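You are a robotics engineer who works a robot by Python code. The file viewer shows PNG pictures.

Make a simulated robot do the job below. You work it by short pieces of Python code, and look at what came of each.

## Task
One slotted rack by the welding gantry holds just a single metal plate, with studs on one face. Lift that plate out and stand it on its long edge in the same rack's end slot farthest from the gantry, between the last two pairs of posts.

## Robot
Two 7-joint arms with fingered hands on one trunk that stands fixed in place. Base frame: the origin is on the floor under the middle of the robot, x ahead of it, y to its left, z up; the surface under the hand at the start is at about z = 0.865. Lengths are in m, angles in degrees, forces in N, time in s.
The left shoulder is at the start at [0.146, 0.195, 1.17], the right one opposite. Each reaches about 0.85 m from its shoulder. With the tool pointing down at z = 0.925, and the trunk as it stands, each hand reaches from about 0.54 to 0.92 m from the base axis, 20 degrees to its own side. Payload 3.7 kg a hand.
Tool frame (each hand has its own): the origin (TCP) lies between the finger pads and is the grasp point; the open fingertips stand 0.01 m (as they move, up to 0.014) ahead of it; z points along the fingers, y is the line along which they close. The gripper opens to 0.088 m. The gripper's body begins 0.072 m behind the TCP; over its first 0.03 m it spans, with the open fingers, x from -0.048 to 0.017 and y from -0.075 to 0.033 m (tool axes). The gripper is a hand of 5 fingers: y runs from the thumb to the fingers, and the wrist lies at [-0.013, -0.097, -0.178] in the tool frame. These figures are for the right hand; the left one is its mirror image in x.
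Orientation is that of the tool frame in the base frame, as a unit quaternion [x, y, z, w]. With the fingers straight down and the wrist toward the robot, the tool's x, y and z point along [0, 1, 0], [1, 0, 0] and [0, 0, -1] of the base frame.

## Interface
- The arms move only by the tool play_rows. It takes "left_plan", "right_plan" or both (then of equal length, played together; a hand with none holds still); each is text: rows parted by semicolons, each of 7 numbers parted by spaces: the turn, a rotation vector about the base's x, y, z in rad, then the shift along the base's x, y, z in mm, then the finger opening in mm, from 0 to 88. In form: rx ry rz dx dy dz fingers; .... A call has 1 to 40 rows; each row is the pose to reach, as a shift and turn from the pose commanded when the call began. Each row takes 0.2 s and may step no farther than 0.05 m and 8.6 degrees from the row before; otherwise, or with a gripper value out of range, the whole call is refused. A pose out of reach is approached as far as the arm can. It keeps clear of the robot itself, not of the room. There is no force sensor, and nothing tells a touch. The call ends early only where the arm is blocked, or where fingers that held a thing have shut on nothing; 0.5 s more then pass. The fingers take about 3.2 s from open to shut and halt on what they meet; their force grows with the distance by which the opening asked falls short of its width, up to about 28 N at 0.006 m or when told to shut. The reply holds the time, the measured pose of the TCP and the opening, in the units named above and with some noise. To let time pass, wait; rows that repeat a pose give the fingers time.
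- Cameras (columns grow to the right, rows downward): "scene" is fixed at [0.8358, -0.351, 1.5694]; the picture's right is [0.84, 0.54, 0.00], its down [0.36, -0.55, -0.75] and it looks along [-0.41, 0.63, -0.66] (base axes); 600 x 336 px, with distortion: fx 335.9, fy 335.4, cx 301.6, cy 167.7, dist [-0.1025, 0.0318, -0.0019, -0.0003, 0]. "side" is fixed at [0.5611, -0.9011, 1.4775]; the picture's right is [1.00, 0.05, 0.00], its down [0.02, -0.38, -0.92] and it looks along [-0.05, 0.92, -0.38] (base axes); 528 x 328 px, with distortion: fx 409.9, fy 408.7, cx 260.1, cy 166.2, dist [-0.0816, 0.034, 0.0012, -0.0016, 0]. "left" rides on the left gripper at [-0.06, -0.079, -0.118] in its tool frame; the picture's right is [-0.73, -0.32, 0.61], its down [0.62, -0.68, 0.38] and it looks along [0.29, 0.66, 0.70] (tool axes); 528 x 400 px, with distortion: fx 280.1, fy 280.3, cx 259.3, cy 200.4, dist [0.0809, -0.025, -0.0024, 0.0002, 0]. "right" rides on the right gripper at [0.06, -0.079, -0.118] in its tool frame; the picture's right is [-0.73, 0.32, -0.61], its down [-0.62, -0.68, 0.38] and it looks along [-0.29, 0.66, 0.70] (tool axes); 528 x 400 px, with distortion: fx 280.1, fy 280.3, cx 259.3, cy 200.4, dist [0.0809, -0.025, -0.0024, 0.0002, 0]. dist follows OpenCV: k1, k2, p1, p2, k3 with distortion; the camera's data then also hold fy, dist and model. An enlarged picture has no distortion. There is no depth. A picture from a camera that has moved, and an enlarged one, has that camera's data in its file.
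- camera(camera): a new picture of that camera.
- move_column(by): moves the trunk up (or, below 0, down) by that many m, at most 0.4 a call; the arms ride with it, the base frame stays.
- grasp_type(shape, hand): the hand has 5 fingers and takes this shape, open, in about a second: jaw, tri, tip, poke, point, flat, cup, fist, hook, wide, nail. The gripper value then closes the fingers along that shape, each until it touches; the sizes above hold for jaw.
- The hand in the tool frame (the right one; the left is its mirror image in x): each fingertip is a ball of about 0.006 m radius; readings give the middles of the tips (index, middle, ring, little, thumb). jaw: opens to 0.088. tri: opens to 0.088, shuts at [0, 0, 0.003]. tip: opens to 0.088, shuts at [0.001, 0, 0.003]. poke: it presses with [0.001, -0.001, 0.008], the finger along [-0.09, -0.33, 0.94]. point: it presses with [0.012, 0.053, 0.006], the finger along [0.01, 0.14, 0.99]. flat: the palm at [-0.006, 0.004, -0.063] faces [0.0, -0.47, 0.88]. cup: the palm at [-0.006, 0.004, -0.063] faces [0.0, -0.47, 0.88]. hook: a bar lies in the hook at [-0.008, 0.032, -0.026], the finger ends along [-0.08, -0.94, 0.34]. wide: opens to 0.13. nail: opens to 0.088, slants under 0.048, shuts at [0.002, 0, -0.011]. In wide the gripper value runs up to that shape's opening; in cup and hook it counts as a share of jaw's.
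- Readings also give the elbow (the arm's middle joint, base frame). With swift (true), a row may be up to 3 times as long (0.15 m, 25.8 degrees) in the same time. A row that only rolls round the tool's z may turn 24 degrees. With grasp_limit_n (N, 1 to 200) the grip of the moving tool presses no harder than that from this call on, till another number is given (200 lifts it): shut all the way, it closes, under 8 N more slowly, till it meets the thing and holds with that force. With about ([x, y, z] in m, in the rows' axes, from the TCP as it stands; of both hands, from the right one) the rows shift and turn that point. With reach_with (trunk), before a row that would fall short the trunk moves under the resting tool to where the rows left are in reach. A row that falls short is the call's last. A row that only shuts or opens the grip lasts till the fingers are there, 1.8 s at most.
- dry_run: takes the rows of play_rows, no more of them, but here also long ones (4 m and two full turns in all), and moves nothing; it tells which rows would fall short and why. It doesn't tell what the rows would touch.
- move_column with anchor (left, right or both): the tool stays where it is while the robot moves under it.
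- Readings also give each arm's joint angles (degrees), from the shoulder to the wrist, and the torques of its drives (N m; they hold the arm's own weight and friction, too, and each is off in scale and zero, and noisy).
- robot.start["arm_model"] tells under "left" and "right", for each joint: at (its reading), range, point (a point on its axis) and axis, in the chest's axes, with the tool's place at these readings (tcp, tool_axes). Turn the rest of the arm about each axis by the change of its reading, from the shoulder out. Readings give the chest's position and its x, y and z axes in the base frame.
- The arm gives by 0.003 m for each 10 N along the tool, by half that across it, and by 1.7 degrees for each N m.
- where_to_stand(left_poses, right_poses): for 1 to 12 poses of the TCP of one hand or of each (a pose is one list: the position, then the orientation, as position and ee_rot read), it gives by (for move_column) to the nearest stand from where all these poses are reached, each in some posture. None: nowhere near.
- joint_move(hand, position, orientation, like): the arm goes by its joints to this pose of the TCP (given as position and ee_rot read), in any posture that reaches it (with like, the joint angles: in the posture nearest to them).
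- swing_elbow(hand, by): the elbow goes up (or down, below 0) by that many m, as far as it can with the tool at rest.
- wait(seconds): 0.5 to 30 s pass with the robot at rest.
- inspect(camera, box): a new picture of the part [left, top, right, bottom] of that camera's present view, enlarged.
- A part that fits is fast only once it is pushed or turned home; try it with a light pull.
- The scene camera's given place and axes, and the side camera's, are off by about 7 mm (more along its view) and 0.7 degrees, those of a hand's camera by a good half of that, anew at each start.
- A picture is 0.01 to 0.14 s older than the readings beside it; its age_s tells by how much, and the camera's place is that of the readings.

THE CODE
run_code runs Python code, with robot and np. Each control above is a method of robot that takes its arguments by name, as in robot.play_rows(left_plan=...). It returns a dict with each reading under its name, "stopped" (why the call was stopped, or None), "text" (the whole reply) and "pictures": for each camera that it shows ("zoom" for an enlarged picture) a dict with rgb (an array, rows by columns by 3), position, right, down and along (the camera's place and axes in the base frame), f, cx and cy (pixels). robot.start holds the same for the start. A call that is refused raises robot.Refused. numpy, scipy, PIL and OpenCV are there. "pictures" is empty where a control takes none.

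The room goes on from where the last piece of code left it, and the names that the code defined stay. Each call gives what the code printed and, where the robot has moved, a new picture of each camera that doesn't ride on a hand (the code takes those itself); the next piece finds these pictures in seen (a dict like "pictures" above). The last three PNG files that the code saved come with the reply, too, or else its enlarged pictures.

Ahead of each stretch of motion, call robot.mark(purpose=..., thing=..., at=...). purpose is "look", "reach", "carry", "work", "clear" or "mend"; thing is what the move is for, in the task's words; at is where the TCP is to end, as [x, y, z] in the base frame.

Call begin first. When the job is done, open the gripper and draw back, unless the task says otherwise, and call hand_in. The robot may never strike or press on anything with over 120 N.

Request:
begin()

```text
The code runs in /workdir/runs/start0.
clock: 0.0
left_position: [0.4237, 0.4214, 1.2236]
left_ee_rot: [0.707, 0.707, 0.0, 0.0]
left_finger_gap: 0.0877
left_shape: jaw
left_fingertips: [[-0.0046, 0.0487, 0.0023], [0.0086, 0.0492, 0.0033], [0.0226, 0.0501, -0.0006], [0.0358, 0.0488, -0.0164], [-0.0004, -0.0498, 0.0013]]
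left_joint angles: [27.8, 82.5, 47.1, 118.8, 93.2, -109.5, 24.7]
left_joint torques: [3.63, 20.62, 3.7, -0.73, -0.2, 0.64, 0.04]
left_elbow: [0.1684, 0.5269, 1.1502]
right_position: [0.5353, -0.026, 1.1927]
right_ee_rot: [0.707, 0.707, 0.0, 0.0]
right_finger_gap: 0.0874
right_shape: jaw
right_fingertips: [[0.0041, 0.0498, 0.0017], [-0.0088, 0.0501, 0.0029], [-0.0233, 0.0499, 0.0002], [-0.0359, 0.0473, -0.0154], [0.0, -0.0495, 0.0005]]
right_joint angles: [117.1, 25.5, -60.7, 117.0, -107.6, 114.8, -99.2]
right_joint torques: [14.1, -0.93, 5.61, -1.95, -0.39, 0.04, 0.07]
right_elbow: [0.4524, -0.3166, 1.2315]
trunk travel left (down, up): [-0.191, 0.224]
chest position: [0.128, -0.0009, 1.1777]
chest axes: [[0.9457, 0.0, -0.3249], [0.0, 1.0, 0.0], [0.3249, 0.0, 0.9457]]
at 0 s; pictures: scene, side
```

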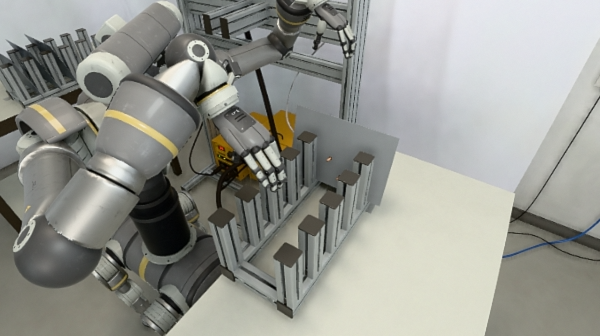

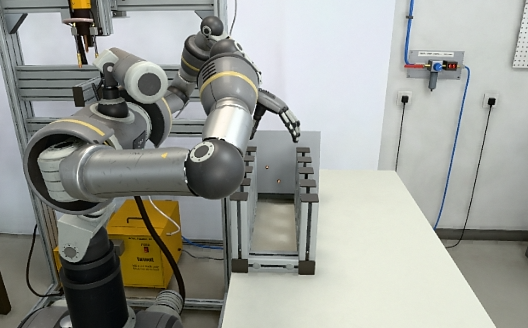

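```python
from PIL import Image
import cv2
def save(p,name,scale=1):
    im=Image.fromarray(p['rgb'])
    if scale!=1: im=im.resize((int(im.width*scale),int(im.height*scale)),Image.LANCZOS)
    im.save(name)
print(robot.start.keys())
print({k:(v if k!='rgb' else v.shape) for k,v in robot.start['pictures']['scene'].items()})
z1=robot.inspect(camera='scene',box=[190,85,420,325])
print({k:(v if k!='rgb' else v.shape) for k,v in z1['pictures']['zoom'].items()})
z2=robot.inspect(camera='side',box=[205,115,350,285])
print({k:(v if k!='rgb' else v.shape) for k,v in z2['pictures']['zoom'].items()})
save(z1['pictures']['zoom'],'a.png');save(z2['pictures']['zoom'],'b.png')
print(robot.start['arm_model'])
```

```text
dict_keys(['stopped', 'text', 'clock', 'left_position', 'left_ee_rot', 'left_finger_gap', 'left_shape', 'left_fingertips', 'left_joint angles', 'left_joint torques', 'left_elbow', 'right_position', 'right_ee_rot', 'right_finger_gap', 'right_shape', 'right_fingertips', 'right_joint angles', 'right_joint torques', 'right_elbow', 'trunk travel left (down, up)', 'chest position', 'chest axes', 'pictures', 'arm_model'])
{'position': array([ 0.8358, -0.351 ,  1.5694]), 'right': array([0.8387, 0.5446, 0.    ]), 'down': array([ 0.3581, -0.5516, -0.7533]), 'along': array([-0.4102,  0.6318, -0.6576]), 'f': 335.9, 'cx': 301.6, 'cy': 167.7, 'fy': 335.4, 'dist': array([-0.1025,  0.0318, -0.0019, -0.0003,  0.    ]), 'model': 'radial', 'age_s': 0.096, 'rgb': (336, 600, 3)}
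{'position': array([ 0.8358, -0.351 ,  1.5694]), 'right': array([0.8387, 0.5446, 0.    ]), 'down': array([ 0.3581, -0.5516, -0.7533]), 'along': array([-0.4102,  0.6318, -0.6576]), 'f': 450.1, 'cx': 295.0, 'cy': 112.6, 'age_s': 0.096, 'rgb': (332, 600, 3)}
{'position': array([ 0.5611, -0.9011,  1.4775]), 'right': array([0.9985, 0.0541, 0.    ]), 'down': array([ 0.0207, -0.3825, -0.9237]), 'along': array([-0.0499,  0.9224, -0.383 ]), 'f': 782.7, 'cx': 230.0, 'cy': 98.6, 'age_s': 0.099, 'rgb': (328, 528, 3)}
{'left': {'at': [27.77, 82.53, 47.08, 118.82, 93.22, -109.51, 24.74], 'range': [[-66.0, 170.0], [-23.0, 147.0], [-147.0, 147.0], [2.0, 144.0], [-164.0, 164.0], [-115.0, 115.0], [-172.0, 172.0]], 'point': [[0.02, 0.125, 0.0], [0.02, 0.195, 0.0], [0.026, 0.294, -0.0115], [0.0481, 0.5278, -0.0095], [0.0734, 0.5165, 0.0895], [0.1157, 0.4341, 0.2767], [0.1612, 0.4341, 0.2459]], 'axis': [[0.0, -1.0, 0.0], [0.8848, 0.0, 0.4659], [-0.0606, -0.9915, 0.115], [0.9625, -0.0885, -0.2563], [-0.2023, 0.3946, -0.8963], [-0.2343, -0.9082, -0.3469], [-0.8287, 0.0, 0.5597]], 'slides': [False, False, False, False, False, False, False], 'tcp': [0.2651, 0.4215, 0.14], 'tool_axes': [[0.0, 1.0, 0.0001], [0.9457, 0.0, 0.325], [0.325, 0.0001, -0.9457]]}, 'right': {'at': [117.15, 25.54, -60.65, 117.0, -107.56, 114.76, -99.17], 'range': [[-66.0, 170.0], [-23.0, 147.0], [-147.0, 147.0], [2.0, 144.0], [-164.0, 164.0], [-115.0, 115.0], [-172.0, 172.0]], 'point': [[0.02, -0.125, 0.0], [0.02, -0.195, 0.0], [0.1002, -0.238, 0.0411], [0.2905, -0.3149, 0.1553], [0.2874, -0.2276, 0.2094], [0.2318, -0.0403, 0.2834], [0.2774, -0.0403, 0.2526]], 'axis': [[0.0, -1.0, 0.0], [0.4563, 0.0, -0.8898], [0.8029, -0.4311, 0.4117], [-0.5857, -0.4423, 0.6792], [-0.2658, 0.8965, 0.3545], [-0.5532, 0.1593, -0.8177], [0.8282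, 0.0, -0.5604]], 'slides': [False, False, False, False, False, False, False], 'tcp': [0.3811, -0.0277, 0.1466], 'tool_axes': [[-0.0001, 1.0, -0.0001], [0.946, 0.0001, 0.3242], [0.3242, 0.0, -0.946]]}}
at 0 s; pictures: a.png, b.png
```

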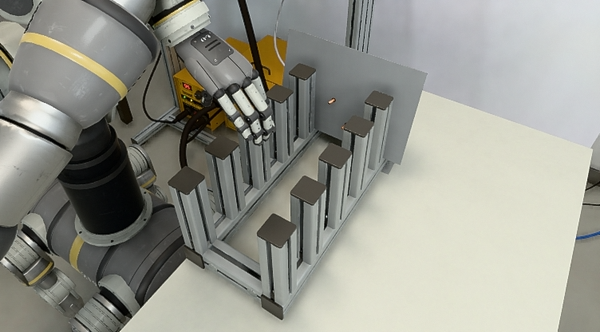

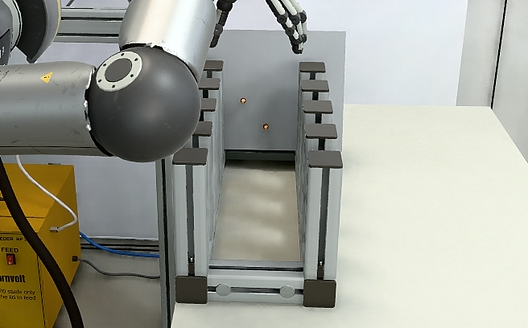

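```python
Z={}
def zoom(cam,box,name,scale=2):
    r=robot.inspect(camera=cam,box=box); p=r['pictures']['zoom']; Z[name]=p; save(p,name+'.png',scale); return p
def cam(c,name,scale=2):
    r=robot.camera(camera=c); p=r['pictures'][c]; Z[name]=p; save(p,name+'.png',scale); return p
zoom('scene',[270,95,430,225],'s1')
cam('right','r0');cam('left','l0')
```

```text
at 0 s; pictures: s1.png, r0.png, l0.png
```

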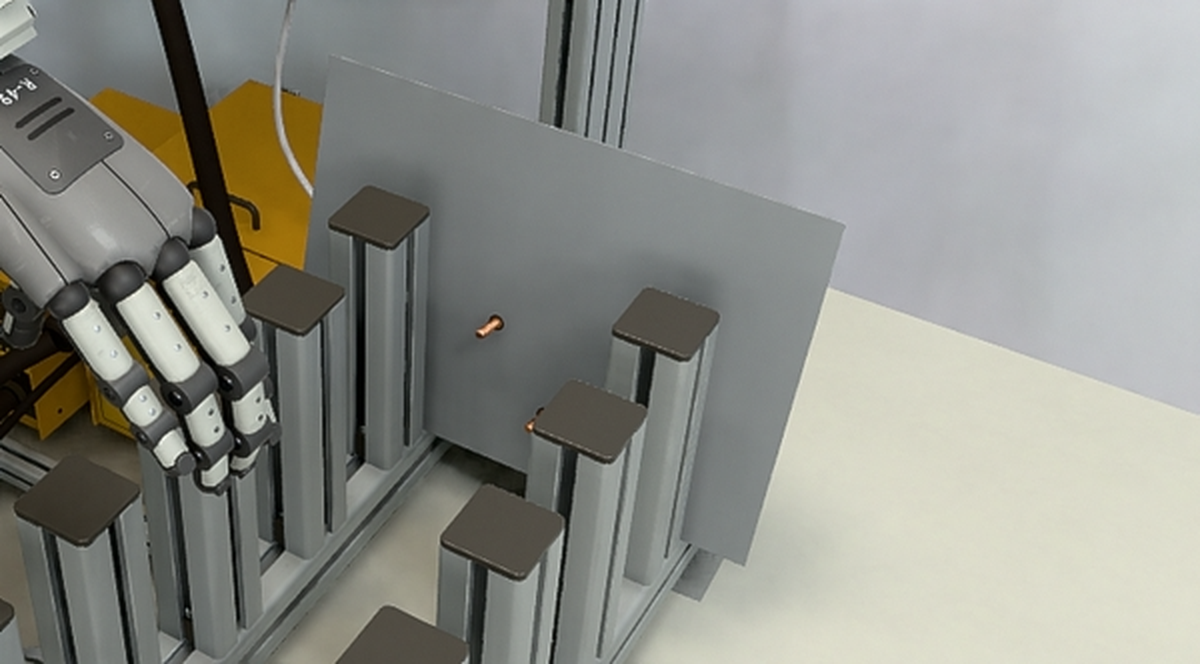

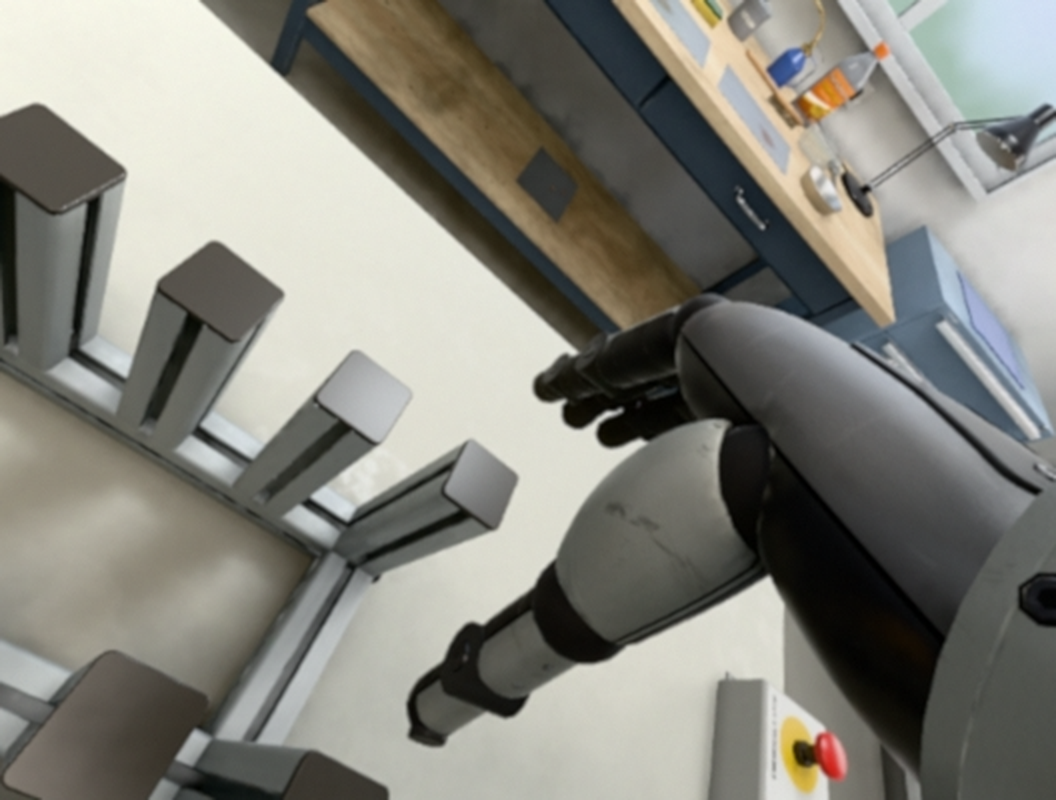

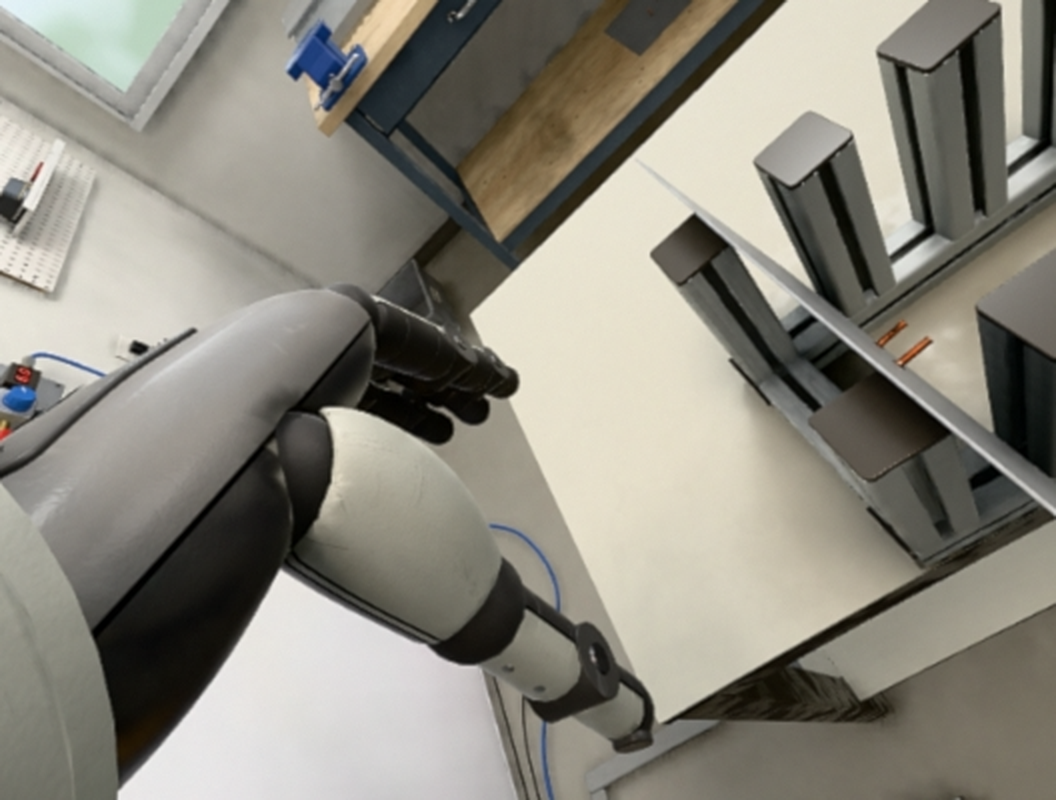

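```python
zoom('scene',[200,170,350,325],'s2')
zoom('side',[225,122,335,192],'d1')
zoom('side',[215,180,335,280],'d2')
for k in Z: print(k,{a:b for a,b in Z[k].items() if a!='rgb'})
```

```text
s1 {'position': array([ 0.8358, -0.351 ,  1.5694]), 'right': array([0.8387, 0.5446, 0.    ]), 'down': array([ 0.3581, -0.5516, -0.7533]), 'along': array([-0.4102,  0.6318, -0.6576]), 'f': 840.6, 'cx': 175.9, 'cy': 185.2, 'age_s': 0.096}
r0 {'position': array([0.4555, 0.0322, 1.3089]), 'right': array([ 0.3241, -0.7257,  0.6069]), 'down': array([-0.6813, -0.6241, -0.3825]), 'along': array([ 0.6564, -0.2895, -0.6967]), 'f': 280.1, 'cx': 259.3, 'cy': 200.4, 'fy': 280.3, 'dist': array([ 0.0809, -0.025 , -0.0024,  0.0002,  0.    ]), 'model': 'radial', 'age_s': 0.039}
l0 {'position': array([0.344 , 0.3598, 1.3421]), 'right': array([-0.3244, -0.7251, -0.6075]), 'down': array([-0.68  ,  0.6252, -0.383 ]), 'along': array([ 0.6575,  0.2888, -0.6959]), 'f': 280.1, 'cx': 259.3, 'cy': 200.4, 'fy': 280.3, 'dist': array([ 0.0809, -0.025 , -0.0024,  0.0002,  0.    ]), 'model': 'radial', 'age_s': 0.033}
s2 {'position': array([ 0.8358, -0.351 ,  1.5694]), 'right': array([0.8387, 0.5446, 0.    ]), 'down': array([ 0.3581, -0.5516, -0.7533]), 'along': array([-0.4102,  0.6318, -0.6576]), 'f': 693.8, 'cx': 356.9, 'cy': -4.9, 'age_s': 0.096}
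d1 {'position': array([ 0.5611, -0.9011,  1.4775]), 'right': array([0.9985, 0.0541, 0.    ]), 'down': array([ 0.0207, -0.3825, -0.9237]), 'along': array([-0.0499,  0.9224, -0.383 ]), 'f': 1909.2, 'cx': 170.5, 'cy': 207.6, 'age_s': 0.099}
d2 {'position': array([ 0.5611, -0.9011,  1.4775]), 'right': array([0.9985, 0.0541, 0.    ]), 'down': array([ 0.0207, -0.3825, -0.9237]), 'along': array([-0.0499,  0.9224, -0.383 ]), 'f': 1329.8, 'cx': 214.8, 'cy': -45.1, 'age_s': 0.099}
at 0 s; pictures: s2.png, d1.png, d2.png
```

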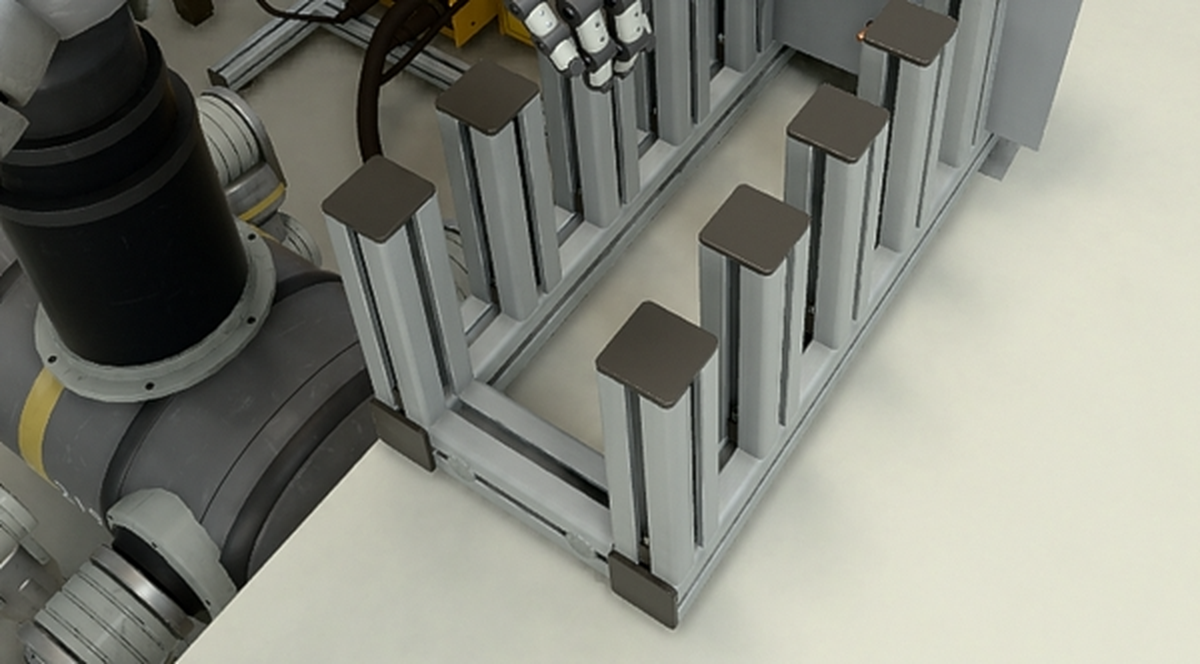

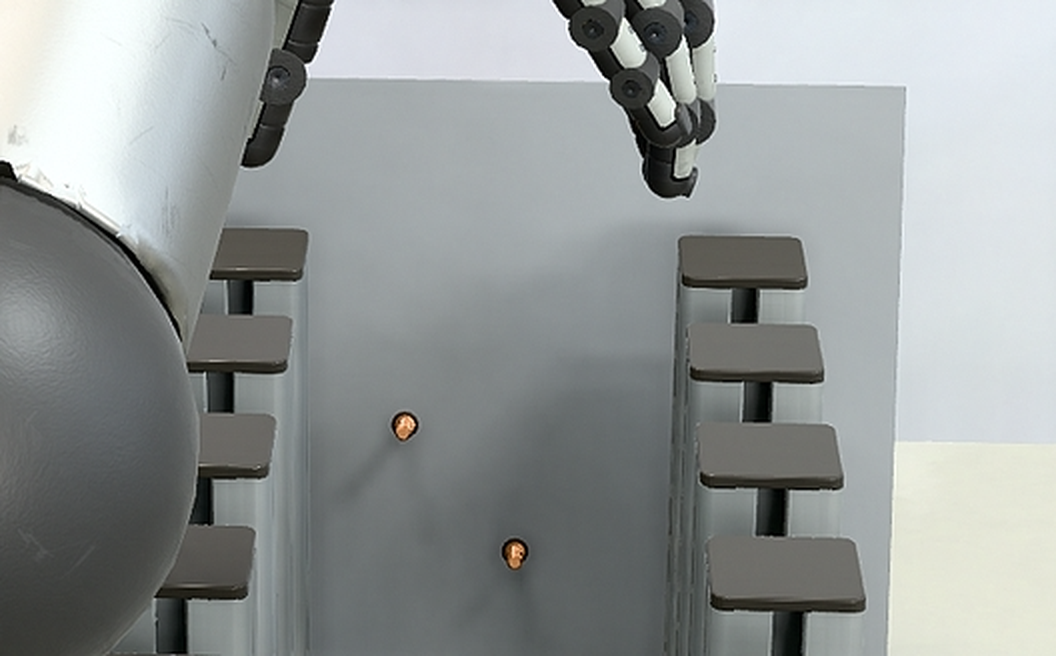

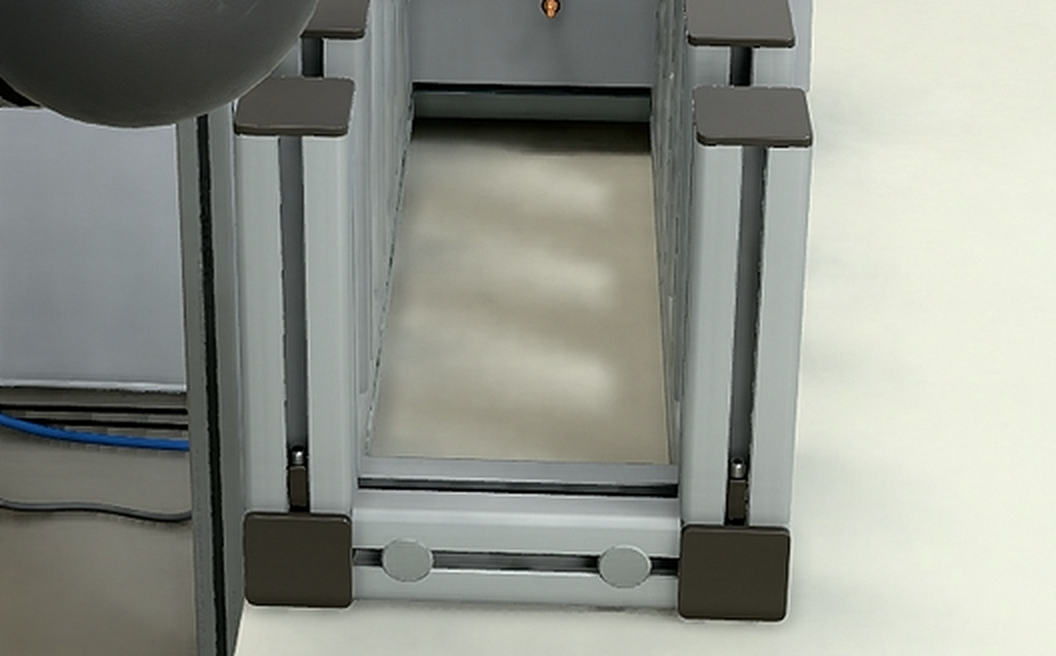

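```python
from scipy.spatial.transform import Rotation as R
from scipy.optimize import least_squares
def camR(p):
    M=np.array([p['right'],p['down'],p['along']]); u,s,vt=np.linalg.svd(M); return u@vt
def proj(p,X,d=None,scale=2):
    X=np.atleast_2d(np.array(X,float)); M=camR(p); c=np.array(p['position'],float)
    q=(X-c)@M.T
    if d is not None:
        q=R.from_rotvec(d[3:]).apply(q-d[:3])
    x=q[:,0]/q[:,2]; y=q[:,1]/q[:,2]
    if 'dist' in p:
        k1,k2,p1,p2,k3=p['dist']; r2=x*x+y*y; g=1+k1*r2+k2*r2*r2+k3*r2**3
        x,y=x*g+2*p1*x*y+p2*(r2+2*x*x), y*g+p1*(r2+2*y*y)+2*p2*x*y
    u=np.stack([p['f']*x+p['cx'],p.get('fy',p['f'])*y+p['cy']],1)
    return (u+0.5)*scale-0.5
def ray(p,uv,d=None,scale=2):
    uv=(np.array(uv,float)+0.5)/scale-0.5
    K=np.array([[p['f'],0,p['cx']],[0,p.get('fy',p['f']),p['cy']],[0,0,1]])
    n=cv2.undistortPoints(uv.reshape(1,1,2),K,np.array(p.get('dist',np.zeros(5)),float)).ravel()
    v=np.array([n[0],n[1],1.]); M=camR(p); c=np.array(p['position'],float)
    if d is not None:
        v=R.from_rotvec(d[3:]).inv().apply(v); c=c+M.T@d[:3]
    v=M.T@v; return c,v/np.linalg.norm(v)
def tri(rays):
    A=np.zeros((3,3));b=np.zeros(3)
    for c,v in rays:
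        P=np.eye(3)-np.outer(v,v);A+=P;b+=P@c
    X=np.linalg.solve(A,b); return X,[np.linalg.norm(np.cross(X-c,v)) for c,v in rays]
obs=[('s2','F0',657,352),('s2','F1',754,227),('s2','F2',838,121),('s2','F3',910,30),('s2','N0',378,197),('s2','N1',487,96),
('s1','F2',502,530),('s1','F3',590,419),('s1','F4',665,322),('s1','N4',379,215),('s1','N3',293,297),('s1','N1',77,498),
('d1','F4',742,258),('d1','F3',756,348),('d1','F2',770,451),('d1','F1',786,570),('d2','F0',753,112),('d2','N0',295,102),
('r0','F0',481,484),('r0','F1',363,397),('r0','F2',221,290),('l0','F5',690,250),('l0','F4',803,149),('l0','N5',880,425)]
for n in sorted(set(o[1] for o in obs)):
    rs=[ray(Z[o[0]],o[2:]) for o in obs if o[1]==n]
    if len(set(o[0][0] for o in obs if o[1]==n))>1:
        X,e=tri(rs); print(n,X.round(4),np.round(e,4))
CI={'s':0,'d':1,'r':2,'l':3}
def post(m,n):
    x0,y0,z,yaw,pitch,w=m[:6]
    a=np.array([np.cos(yaw),np.sin(yaw),0]);b=np.array([-np.sin(yaw),np.cos(yaw),0])
    return np.array([x0,y0,z])+a*w*(0.5 if n[0]=='F' else -0.5)+b*pitch*int(n[1])
def res(x):
    m=x[:6];D=x[6:].reshape(4,6);r=[]
    for o in obs:
        r+=list((proj(Z[o[0]],post(m,o[1]),D[CI[o[0][0]]])[0]-o[2:])/1.5)
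    for i in range(4):
        s=1 if i<2 else .55
        r+=list(D[i,:3]/(np.array([.004,.004,.007])*s))+list(D[i,3:]/(np.radians(.4)*s))
    return np.array(r)
sol=least_squares(res,np.r_[.55,-.1,1.06,0,.08,.14,np.zeros(24)])
m=sol.x[:6];D=sol.x[6:].reshape(4,6)
print(m,np.sqrt(np.diag(np.linalg.inv(sol.jac.T@sol.jac)))[:6]);print(D.round(4));print(sol.fun.round(1))
```

```text
F0 [ 0.626  -0.0725  1.0591] [0.0004 0.0025 0.0022]
F1 [0.6251 0.0083 1.058 ] [0.001  0.003  0.0027]
F2 [0.6246 0.0893 1.0577] [0.0011 0.0006 0.0032 0.0029]
F3 [0.6257 0.1678 1.06  ] [0.0013 0.001  0.0023]
F4 [0.6233 0.245  1.0585] [0.004  0.0033 0.0058]
N0 [ 0.4686 -0.0768  1.063 ] [0.0012 0.0012]
[ 0.54119211 -0.07316201  1.06080244  0.01081832  0.07991887  0.1593953 ] [0.0019278  0.00189734 0.0024117  0.00291696 0.00041815 0.00087736]
[[-0.0012 -0.001   0.0075 -0.0009  0.0051  0.0018]
 [-0.0023  0.0036 -0.0028 -0.0048  0.006   0.0034]
 [ 0.0004  0.0004 -0.0016  0.0009 -0.0002 -0.0013]
 [-0.0015 -0.0011  0.0029  0.0003  0.0028  0.0016]]
[-0.2 -0.1  0.3  0.4 -0.1  0.4  0.   0.   0.4  0.   0.2 -0.5  0.1 -0.3
 -0.4 -0.3  0.4 -0.1  0.2  0.2 -1.2  0.4  0.2 -0.2  0.5 -0.4 -0.5 -0.
 -0.3  0.1  0.  -0.4 -0.   0.7  0.2  0.3 -0.3  0.7  0.4 -0.3 -0.  -0.3
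 -0.3 -0.5 -0.4  0.6  0.3 -0.3 -0.3 -0.2  1.1 -0.1  0.7  0.3 -0.6  0.9
 -0.4 -0.7  0.9  0.5  0.2  0.2 -0.4  0.2 -0.  -0.3 -0.7 -0.5  0.7  0.1
  0.7  0.4]
at 0 s; pictures: none, as the robot has not moved
```

```python
def rr(n,uv): return ray(Z[n],uv,D[CI[n[0]]])
X,e=tri([rr('s1',(845,226)),rr('d1',(906,87)),rr('l0',(637,160))]);print('topF',X,e);TF=X
def atplane(r,ax,val):
    c,v=r; return c+v*(val-c[ax])/v[ax]
TN=atplane(rr('s1',(331,55)),2,TF[2]);print('topN',TN)
BF=atplane(rr('s1',(745,566)),0,TF[0]);print('botF',BF)
print('l0 top edge',atplane(rr('l0',(1055,481)),2,TF[2]),'bottom',atplane(rr('l0',(1055,515)),2,BF[2]))
print('l0 top edge alt',atplane(rr('l0',(1055,515)),2,TF[2]),'bottom',atplane(rr('l0',(1055,481)),2,BF[2]))
print('stud1 base',tri([rr('s1',(496,323)),rr('d1',(405,424))]))
print('stud1 tip',tri([rr('s1',(480,334)),rr('d1',(405,432)),rr('l0',(930,341))]))
print('stud2 tip',tri([rr('s1',(530,427)),rr('d1',(515,562)),rr('l0',(905,324))]))
print('rail end F',tri([rr('s2',(643,589)),rr('d2',(735,574))]))
print('rail end N',tri([rr('s2',(402,434)),rr('d2',(298,560))]))
for n in ['N0','F0','N1','F1','N4','F4','N5','F5']: print(n,post(m,n).round(4))
zoom('left',[300,60,528,290],'l1')
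zoom('left',[400,140,528,270],'l2')
zoom('scene',[180,0,420,130],'s3')
```

```text
topF [0.67261289 0.31568471 1.09731644] [np.float64(0.0003746751256212846), np.float64(0.00035208393808980467), np.float64(0.00037643226875086553)]
topN [0.38382505 0.31274685 1.09731644]
botF [0.67261289 0.27300835 0.90024323]
l0 top edge [0.3981239  0.30782006 1.09731644] bottom [0.42472759 0.27853861 0.90024323]
l0 top edge alt [0.39005394 0.31539348 1.09731644] bottom [0.43931233 0.26485129 0.90024323]
stud1 base (array([0.50838521, 0.28575413, 0.98466189]), [np.float64(5.992121605989141e-05), np.float64(5.992121606009173e-05)])
stud1 tip (array([0.50898445, 0.26792322, 0.9893628 ]), [np.float64(0.0004924298550007638), np.float64(0.00022436262898026493), np.float64(0.0003989536842896943)])
stud2 tip (array([0.54699395, 0.25810386, 0.94792848]), [np.float64(0.0006335109048930356), np.float64(0.0007369199010913882), np.float64(0.0003617315770216175)])
rail end F (array([ 0.62141917, -0.09383654,  0.88416957]), [np.float64(8.62348994815244e-05), np.float64(8.623489948154745e-05)])
rail end N (array([ 0.461471  , -0.09603661,  0.88479626]), [np.float64(0.00020970601661527831), np.float64(0.0002097060166152432)])
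N0 [ 0.4615 -0.074   1.0608]
F0 [ 0.6209 -0.0723  1.0608]
N1 [0.4606 0.0059 1.0608]
F1 [0.62   0.0076 1.0608]
N4 [0.458  0.2456 1.0608]
F4 [0.6174 0.2474 1.0608]
N5 [0.4572 0.3255 1.0608]
F5 [0.6166 0.3273 1.0608]
at 0 s; pictures: l1.png, l2.png, s3.png
```

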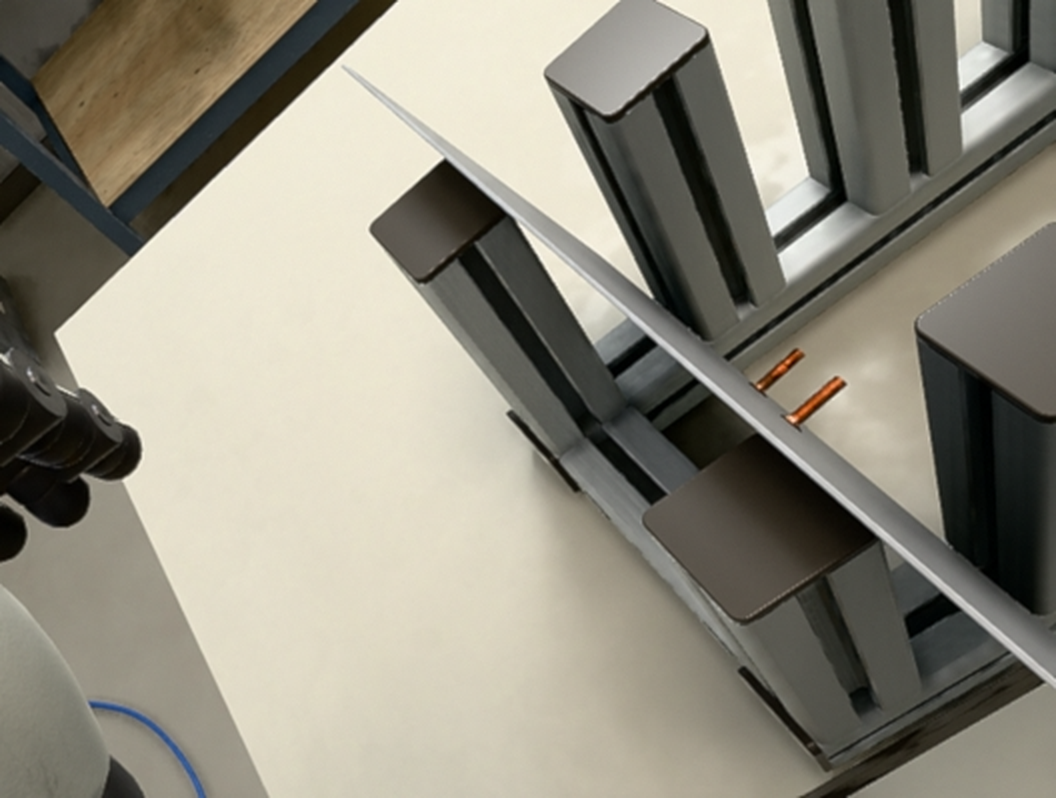

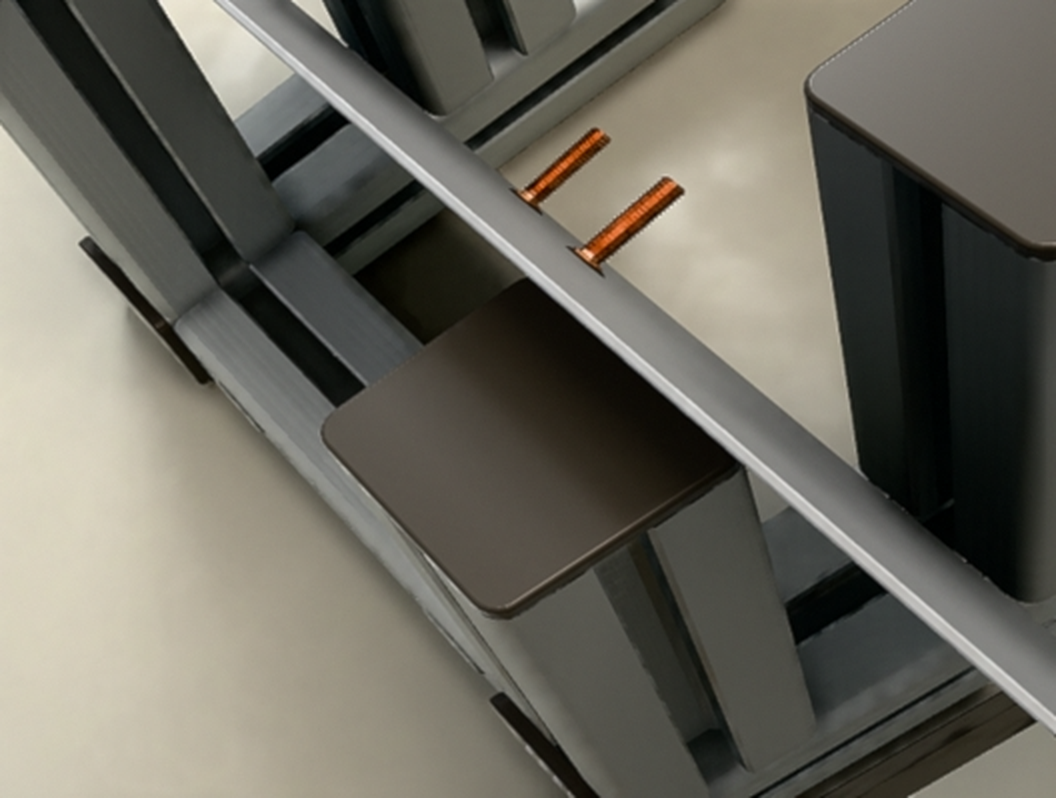

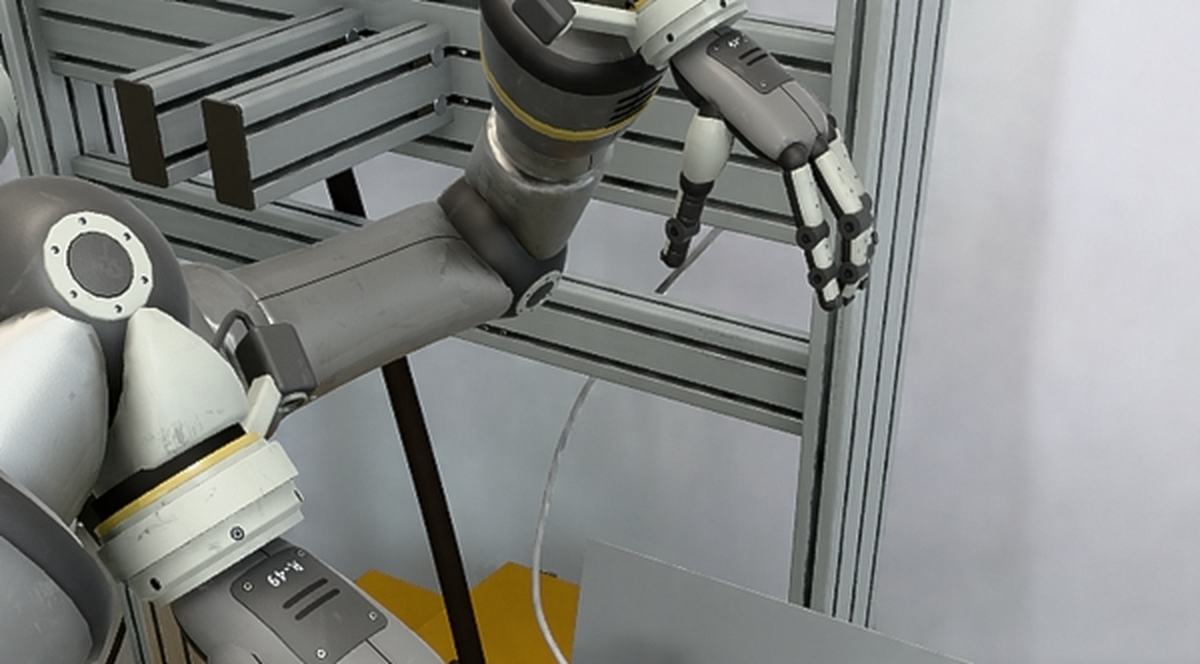

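```python
print('botF at rail top',atplane(rr('s1',(745,566)),2,0.9045))
print('bot edge',atplane(rr('s1',(430,431)),2,0.9045),atplane(rr('s1',(525,473)),2,0.9045),atplane(rr('d2',(415,83)),2,0.9045),atplane(rr('d2',(650,88)),2,0.9045))
print('bot edge l2',atplane(rr('l2',(1040,601)),2,0.9045),atplane(rr('l2',(300,8)),2,0.9045))
print('top edge l2',atplane(rr('l2',(1050,722)),2,1.098),atplane(rr('l2',(222,2)),2,1.098))
p0=np.array(robot.start['right_position']);R0=R.from_quat(robot.start['right_ee_rot'])
yaw=m[3]
def ori(lean): return R.from_rotvec([0,0,yaw])*R.from_rotvec([-np.radians(lean),0,0])*R.from_rotvec([0,0,np.pi/2])*R0
def rows(poses,pc,Rc):
    return '; '.join(' '.join('%.5f'%v for v in (Rr*Rc.inv()).as_rotvec())+' '+' '.join('%.2f'%v for v in (np.array(p)-pc)*1000)+' %.1f'%g for p,Rr,g in poses)
way=[([.527,.324,1.14],ori(13.3),45),([.527,.307,1.068],ori(13.3),45),([.527,.286,1.09],ori(0),45),([.527,.286,1.26],ori(0),45),([.54,-.033,1.26],ori(0),45),([.54,-.033,1.09],ori(0),45),([.54,-.012,1.068],ori(13),45),([.54,.01,1.19],ori(13),45)]
print(robot.dry_run(right_plan=rows(way,p0,R0))['text'])
zoom('scene',[285,98,325,122],'s4');zoom('scene',[355,185,395,220],'s5');zoom('side',[0,0,264,164],'d3')
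```

```text
botF at rail top [0.67362939 0.26904333 0.9045    ]
bot edge [0.48043069 0.26718999 0.9045    ] [0.54272154 0.26688376 0.9045    ] [0.48084512 0.26432797 0.9045    ] [0.59550522 0.26595712 0.9045    ]
bot edge l2 [0.43909571 0.26337106 0.9045    ] [0.65172924 0.2674752  0.9045    ]
top edge l2 [0.388312   0.31493967 1.098     ] [0.52677769 0.31548557 1.098     ]
right hand would fall short: row 1, 2, 3, 4, 5, 6, 7, 8 (row 1: joint 7 at its end (1 is at the shoulder); short by 0.064 m and 16.0 degrees; another posture of the arm reaches the last pose; with reach_with the robot looks for a place from which the rows are in reach)
right fingertips at the last pose, as now bent (base frame): [[0.535, 0.056, 1.176], [0.549, 0.056, 1.175], [0.563, 0.057, 1.178], [0.576, 0.059, 1.194], [0.541, -0.041, 1.199]]
at 0 s; pictures: scene, side, s4.png, s5.png, d3.png
```

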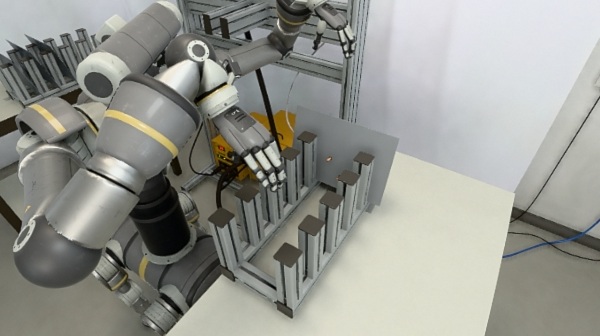

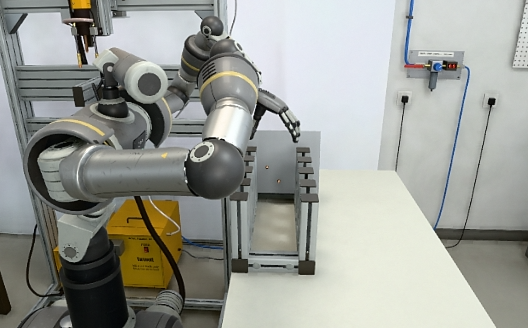

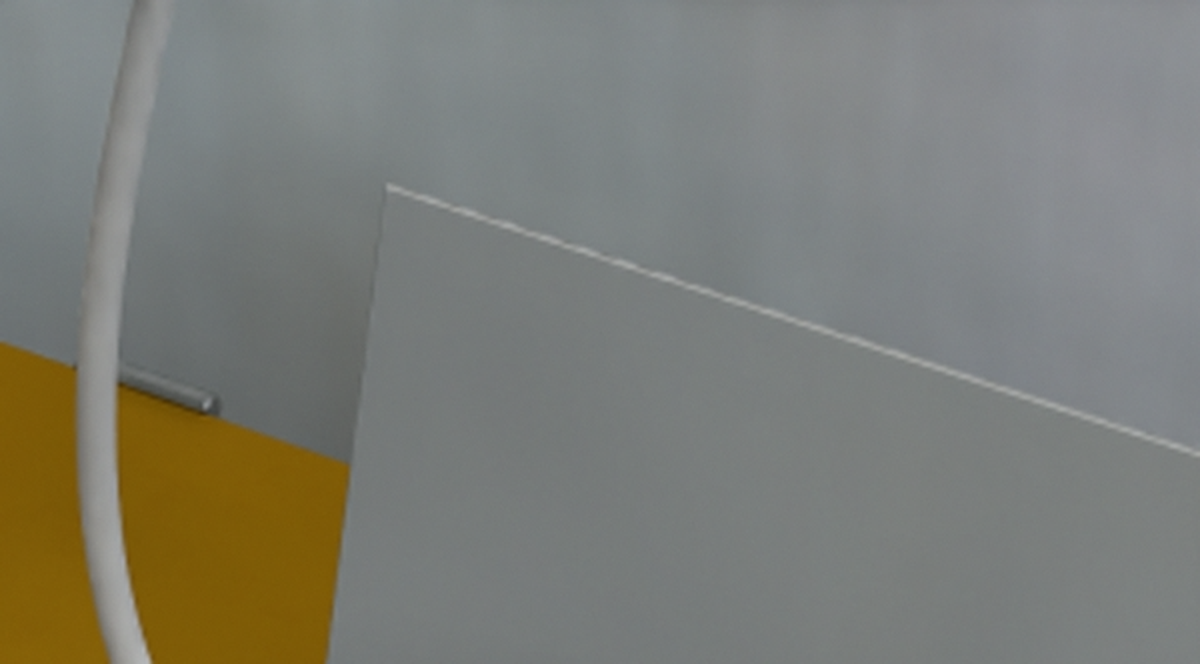

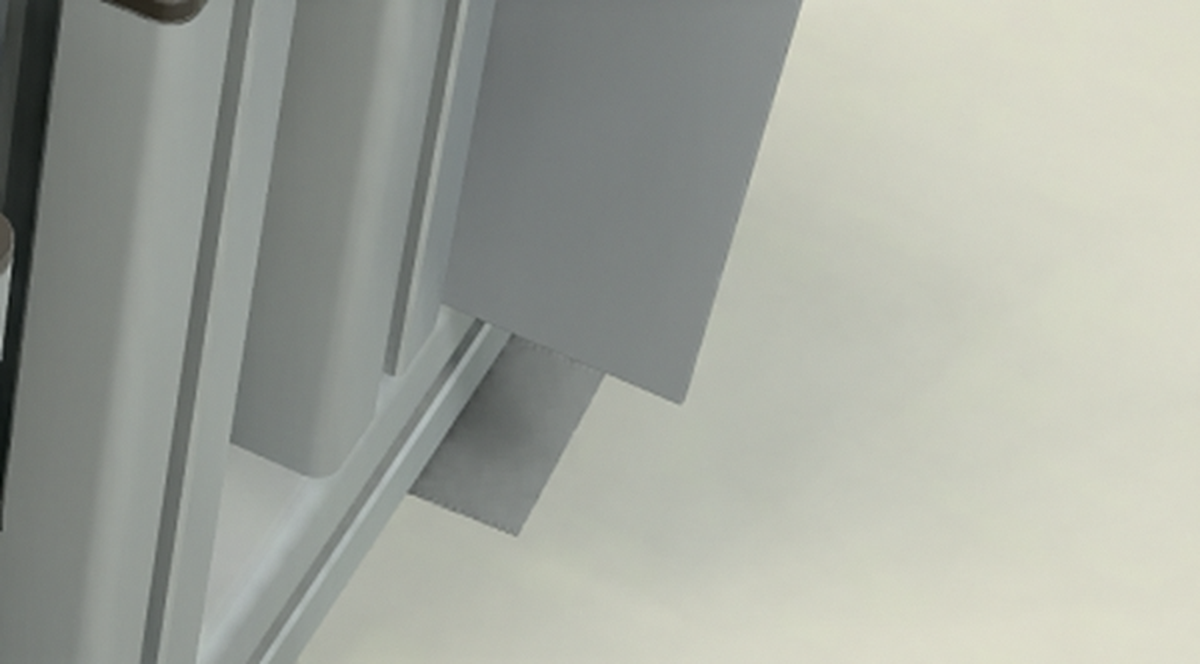

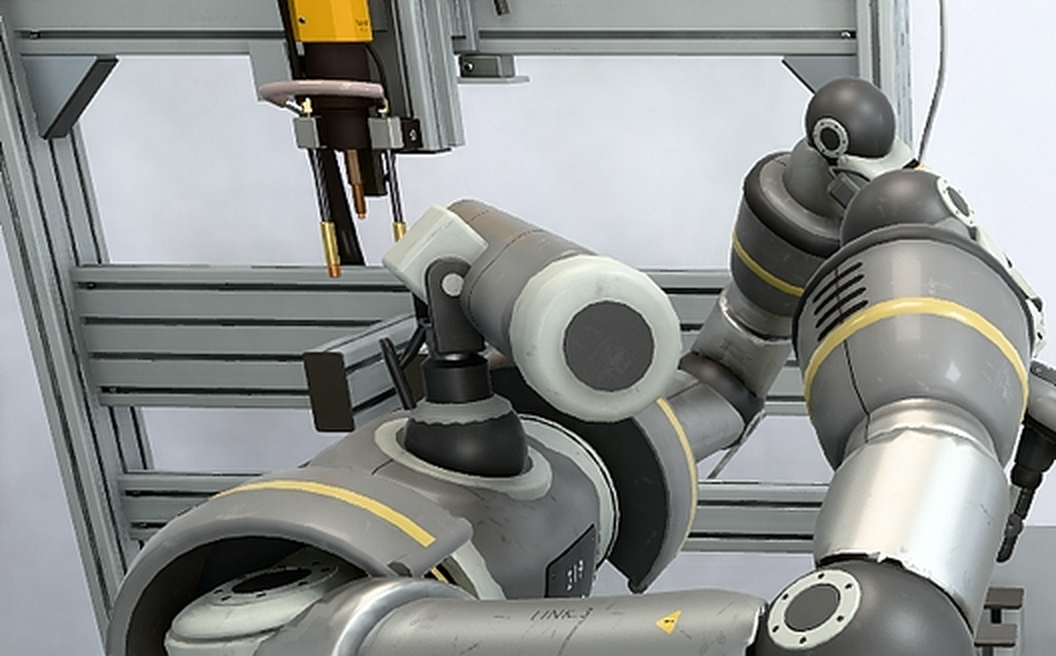

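```python
print('topN',atplane(rr('s4',(387,186)),2,TF[2]))
pl0=np.array(robot.start['left_position'])
def ori(lean,side=1,tilt=0): # side=+1: tool y = +Y ; tilt>0: fingers point forward (+x)
    return R.from_rotvec([0,0,yaw])*R.from_rotvec([-np.radians(lean),0,0])*R.from_rotvec([0,-np.radians(tilt),0])*R.from_rotvec([0,0,side*np.pi/2])*R0
def mkway(side,tilt):
    o=lambda l:ori(l,side,tilt)
    return [([.527,.324,1.14],o(13.5),45),([.527,.307,1.068],o(13.5),45),([.527,.286,1.09],o(0),45),([.527,.286,1.255],o(0),45),([.533,.13,1.255],o(0),45),([.54,-.033,1.255],o(0),45),([.54,-.033,1.09],o(0),45),([.54,-.012,1.068],o(13),45),([.54,.01,1.19],o(13),45)]
for hand,pp in (('left',pl0),('right',p0)):
  for side in (-1,1):
    for tilt in (0,15,30):
        t=robot.dry_run(**{hand+'_plan':rows(mkway(side,tilt),pp,R0)})['text']
        print(hand,side,tilt,t.split('\n')[0])
```

```text
topN [0.38312436 0.31329882 1.09731644]
left -1 0 every row is in reach
left -1 15 every row is in reach
left -1 30 left hand would fall short: row 6, 7, 8, 9 (row 6: the arm would meet the other arm; short by 0.023 m and 0.0 degrees; another posture of the arm reaches the last pose; with reach_with the robot looks for a place from which the rows are in reach)
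left 1 0 left hand would fall short: row 5, 6, 7, 8, 9 (row 5: joint 2, 6 at its end (1 is at the shoulder); short by 0.109 m and 0.0 degrees; the last pose is in reach with the trunk moved by 0.15 m; with reach_with the robot looks for a place from which the rows are in reach)
left 1 15 left hand would fall short: row 5, 6, 7, 8, 9 (row 5: joint 2, 6 at its end (1 is at the shoulder); short by 0.058 m and 0.0 degrees; the last pose is in reach with the trunk moved by 0.15 m; with reach_with the robot looks for a place from which the rows are in reach)
left 1 30 left hand would fall short: row 5, 6, 7, 8, 9 (row 5: joint 2, 6 at its end (1 is at the shoulder); short by 0.03 m and 0.0 degrees; the last pose is in reach with the trunk moved by 0.1 m; with reach_with the robot looks for a place from which the rows are in reach)
right -1 0 right hand would fall short: row 1, 2, 3, 4, 5, 6, 7, 9 (row 1: the arm would meet the robot's body; short by 0.205 m and 52.0 degrees; the last pose is in reach with the trunk moved by 0.1 m; with reach_with the robot looks for a place from which the rows are in reach)
right -1 15 right hand would fall short: row 1, 2, 3, 4, 5, 6, 9 (row 1: the arm would meet the robot's body; short by 0.195 m and 50.0 degrees; the last pose is in reach with the trunk moved by 0.05 m; with reach_with the robot looks for a place from which the rows are in reach)
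right -1 30 right hand would fall short: row 1, 2, 3, 4, 5, 6, 9 (row 1: the arm would meet the robot's body; short by 0.19 m and 49.0 degrees; the last pose is in reach with the trunk moved by 0.05 m; with reach_with the robot looks for a place from which the rows are in reach)
right 1 0 right hand would fall short: row 1, 2, 3, 4, 5, 6, 7, 8, 9 (row 1: joint 7 at its end (1 is at the shoulder); short by 0.064 m and 16.0 degrees; another posture of the arm reaches the last pose; with reach_with the robot looks for a place from which the rows are in reach)
right 1 15 right hand would fall short: row 1, 2, 3, 4, 5, 6, 7, 8, 9 (row 1: joint 7 at its end (1 is at the shoulder); short by 0.057 m and 16.0 degrees; another posture of the arm reaches the last pose; with reach_with the robot looks for a place from which the rows are in reach)
right 1 30 right hand would fall short: row 1, 2, 3, 4, 5, 6, 7, 8, 9 (row 1: the arm would meet the robot's body; short by 0.045 m and 12.0 degrees; another posture of the arm reaches the last pose; with reach_with the robot looks for a place from which the rows are in reach)
at 0 s; pictures: scene, side
```

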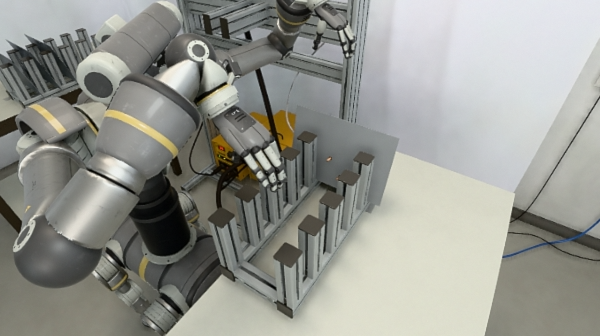

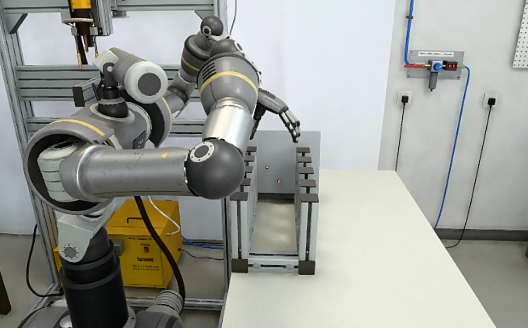

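```python
print('beam cap',tri([rr('s3',(227,153)),rr('d3',(330,391))]))
print('estop dir',atplane(rr('r0',(800,755)),2,0.9))
ss=lambda t:(lambda t:t*t*(3-2*t))(np.clip(t,0,1))
def slerp(Ra,Rb,s): return R.from_rotvec((Rb*Ra.inv()).as_rotvec()*s)*Ra
LEAN=13.8
Rg=ori(LEAN,-1,0); u=-Rg.apply([0,0,1])
top=np.array([0.5275,0.3145,1.0975]); G=top-0.030*u
PRE=G+0.085*u
PR=np.array([0.47,-0.30,1.185])
L=[];Rr=[]
for i in range(1,23):
    s=ss(i/17); s2=ss((i-13)/9)
    L.append((pl0+(PRE-pl0)*s+(G-PRE)*s2,slerp(R0,Rg,s),88-(88-42)*ss(i/15)))
    Rr.append((p0+(PR-p0)*s,R0,88))
tips=np.array(robot.start['left_fingertips'])
for p,r,g in L[9:]:
    t=tips.copy(); t[:,1]=np.sign(t[:,1])*(g/2000+0.006)
    w=Rg.inv().apply(p+r.apply(t)-top)
    print(p.round(3),'across',(w[:,1]*1000).round(),'depth',(w[:,2]*1000).round())
print(G)
more=[(p,r,42) for p,r,g in mkway(-1,0)[2:]]
print(robot.dry_run(left_plan=rows(L+more,pl0,R0),right_plan=rows(Rr+[Rr[-1]]*len(more),p0,R0))['text'])
```

```text
beam cap (array([-0.29921584,  0.73297325,  1.08821918]), [np.float64(0.018450233681237833), np.float64(0.018450233681237903)])
estop dir [ 0.70921126 -0.6253139   0.9       ]
[0.489 0.362 1.178] across [  2.  -5. -12. -18. -55.] depth [ -85.  -85.  -90. -107.  -90.]
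[0.498 0.354 1.172] across [  8.   3.  -3.  -8. -49.] depth [-78. -78. -82. -99. -82.]
[0.506 0.347 1.166] across [ 14.   9.   5.   2. -43.] depth [-71. -71. -75. -91. -74.]
[0.513 0.341 1.161] across [ 18.  15.  12.  10. -38.] depth [-65. -64. -69. -85. -67.]
[0.519 0.335 1.154] across [ 21.  20.  18.  17. -33.] depth [-57. -56. -60. -76. -59.]
[0.523 0.329 1.143] across [ 24.  24.  23.  22. -30.] depth [-45. -44. -48. -64. -47.]
[0.526 0.323 1.13 ] across [ 26.  26.  26.  26. -28.] depth [-32. -31. -34. -50. -33.]
[0.527 0.319 1.116] across [ 27.  27.  27.  27. -27.] depth [-17. -16. -20. -36. -18.]
[0.527 0.316 1.103] across [ 27.  27.  27.  27. -27.] depth [ -3.  -2.  -6. -22.  -4.]
[0.528 0.313 1.09 ] across [ 27.  27.  27.  27. -27.] depth [10. 11.  7. -8.  9.]
[0.528 0.31  1.079] across [ 27.  27.  27.  27. -27.] depth [22. 23. 19.  3. 21.]
[0.528 0.308 1.071] across [ 27.  27.  27.  27. -27.] depth [29. 30. 26. 11. 28.]
[0.528 0.307 1.068] across [ 27.  27.  27.  27. -27.] depth [32. 33. 29. 14. 31.]
[0.52757741 0.30734442 1.06836597]
left hand would fall short: row 26, 27 (row 26: joint 2 at its end (1 is at the shoulder); short by 0.042 m and 0.0 degrees; another posture of the arm reaches the last pose; with reach_with the robot looks for a place from which the rows are in reach)
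left fingertips at the last pose, as now bent (base frame): [[0.535, -0.038, 1.199], [0.549, -0.039, 1.198], [0.563, -0.038, 1.201], [0.576, -0.033, 1.216], [0.539, 0.059, 1.177]]
right fingertips at the last pose, as now bent (base frame): [[0.519, -0.297, 1.182], [0.52, -0.311, 1.181], [0.52, -0.325, 1.184], [0.518, -0.338, 1.2], [0.42, -0.302, 1.183]]
at 0 s; pictures: scene, side
```

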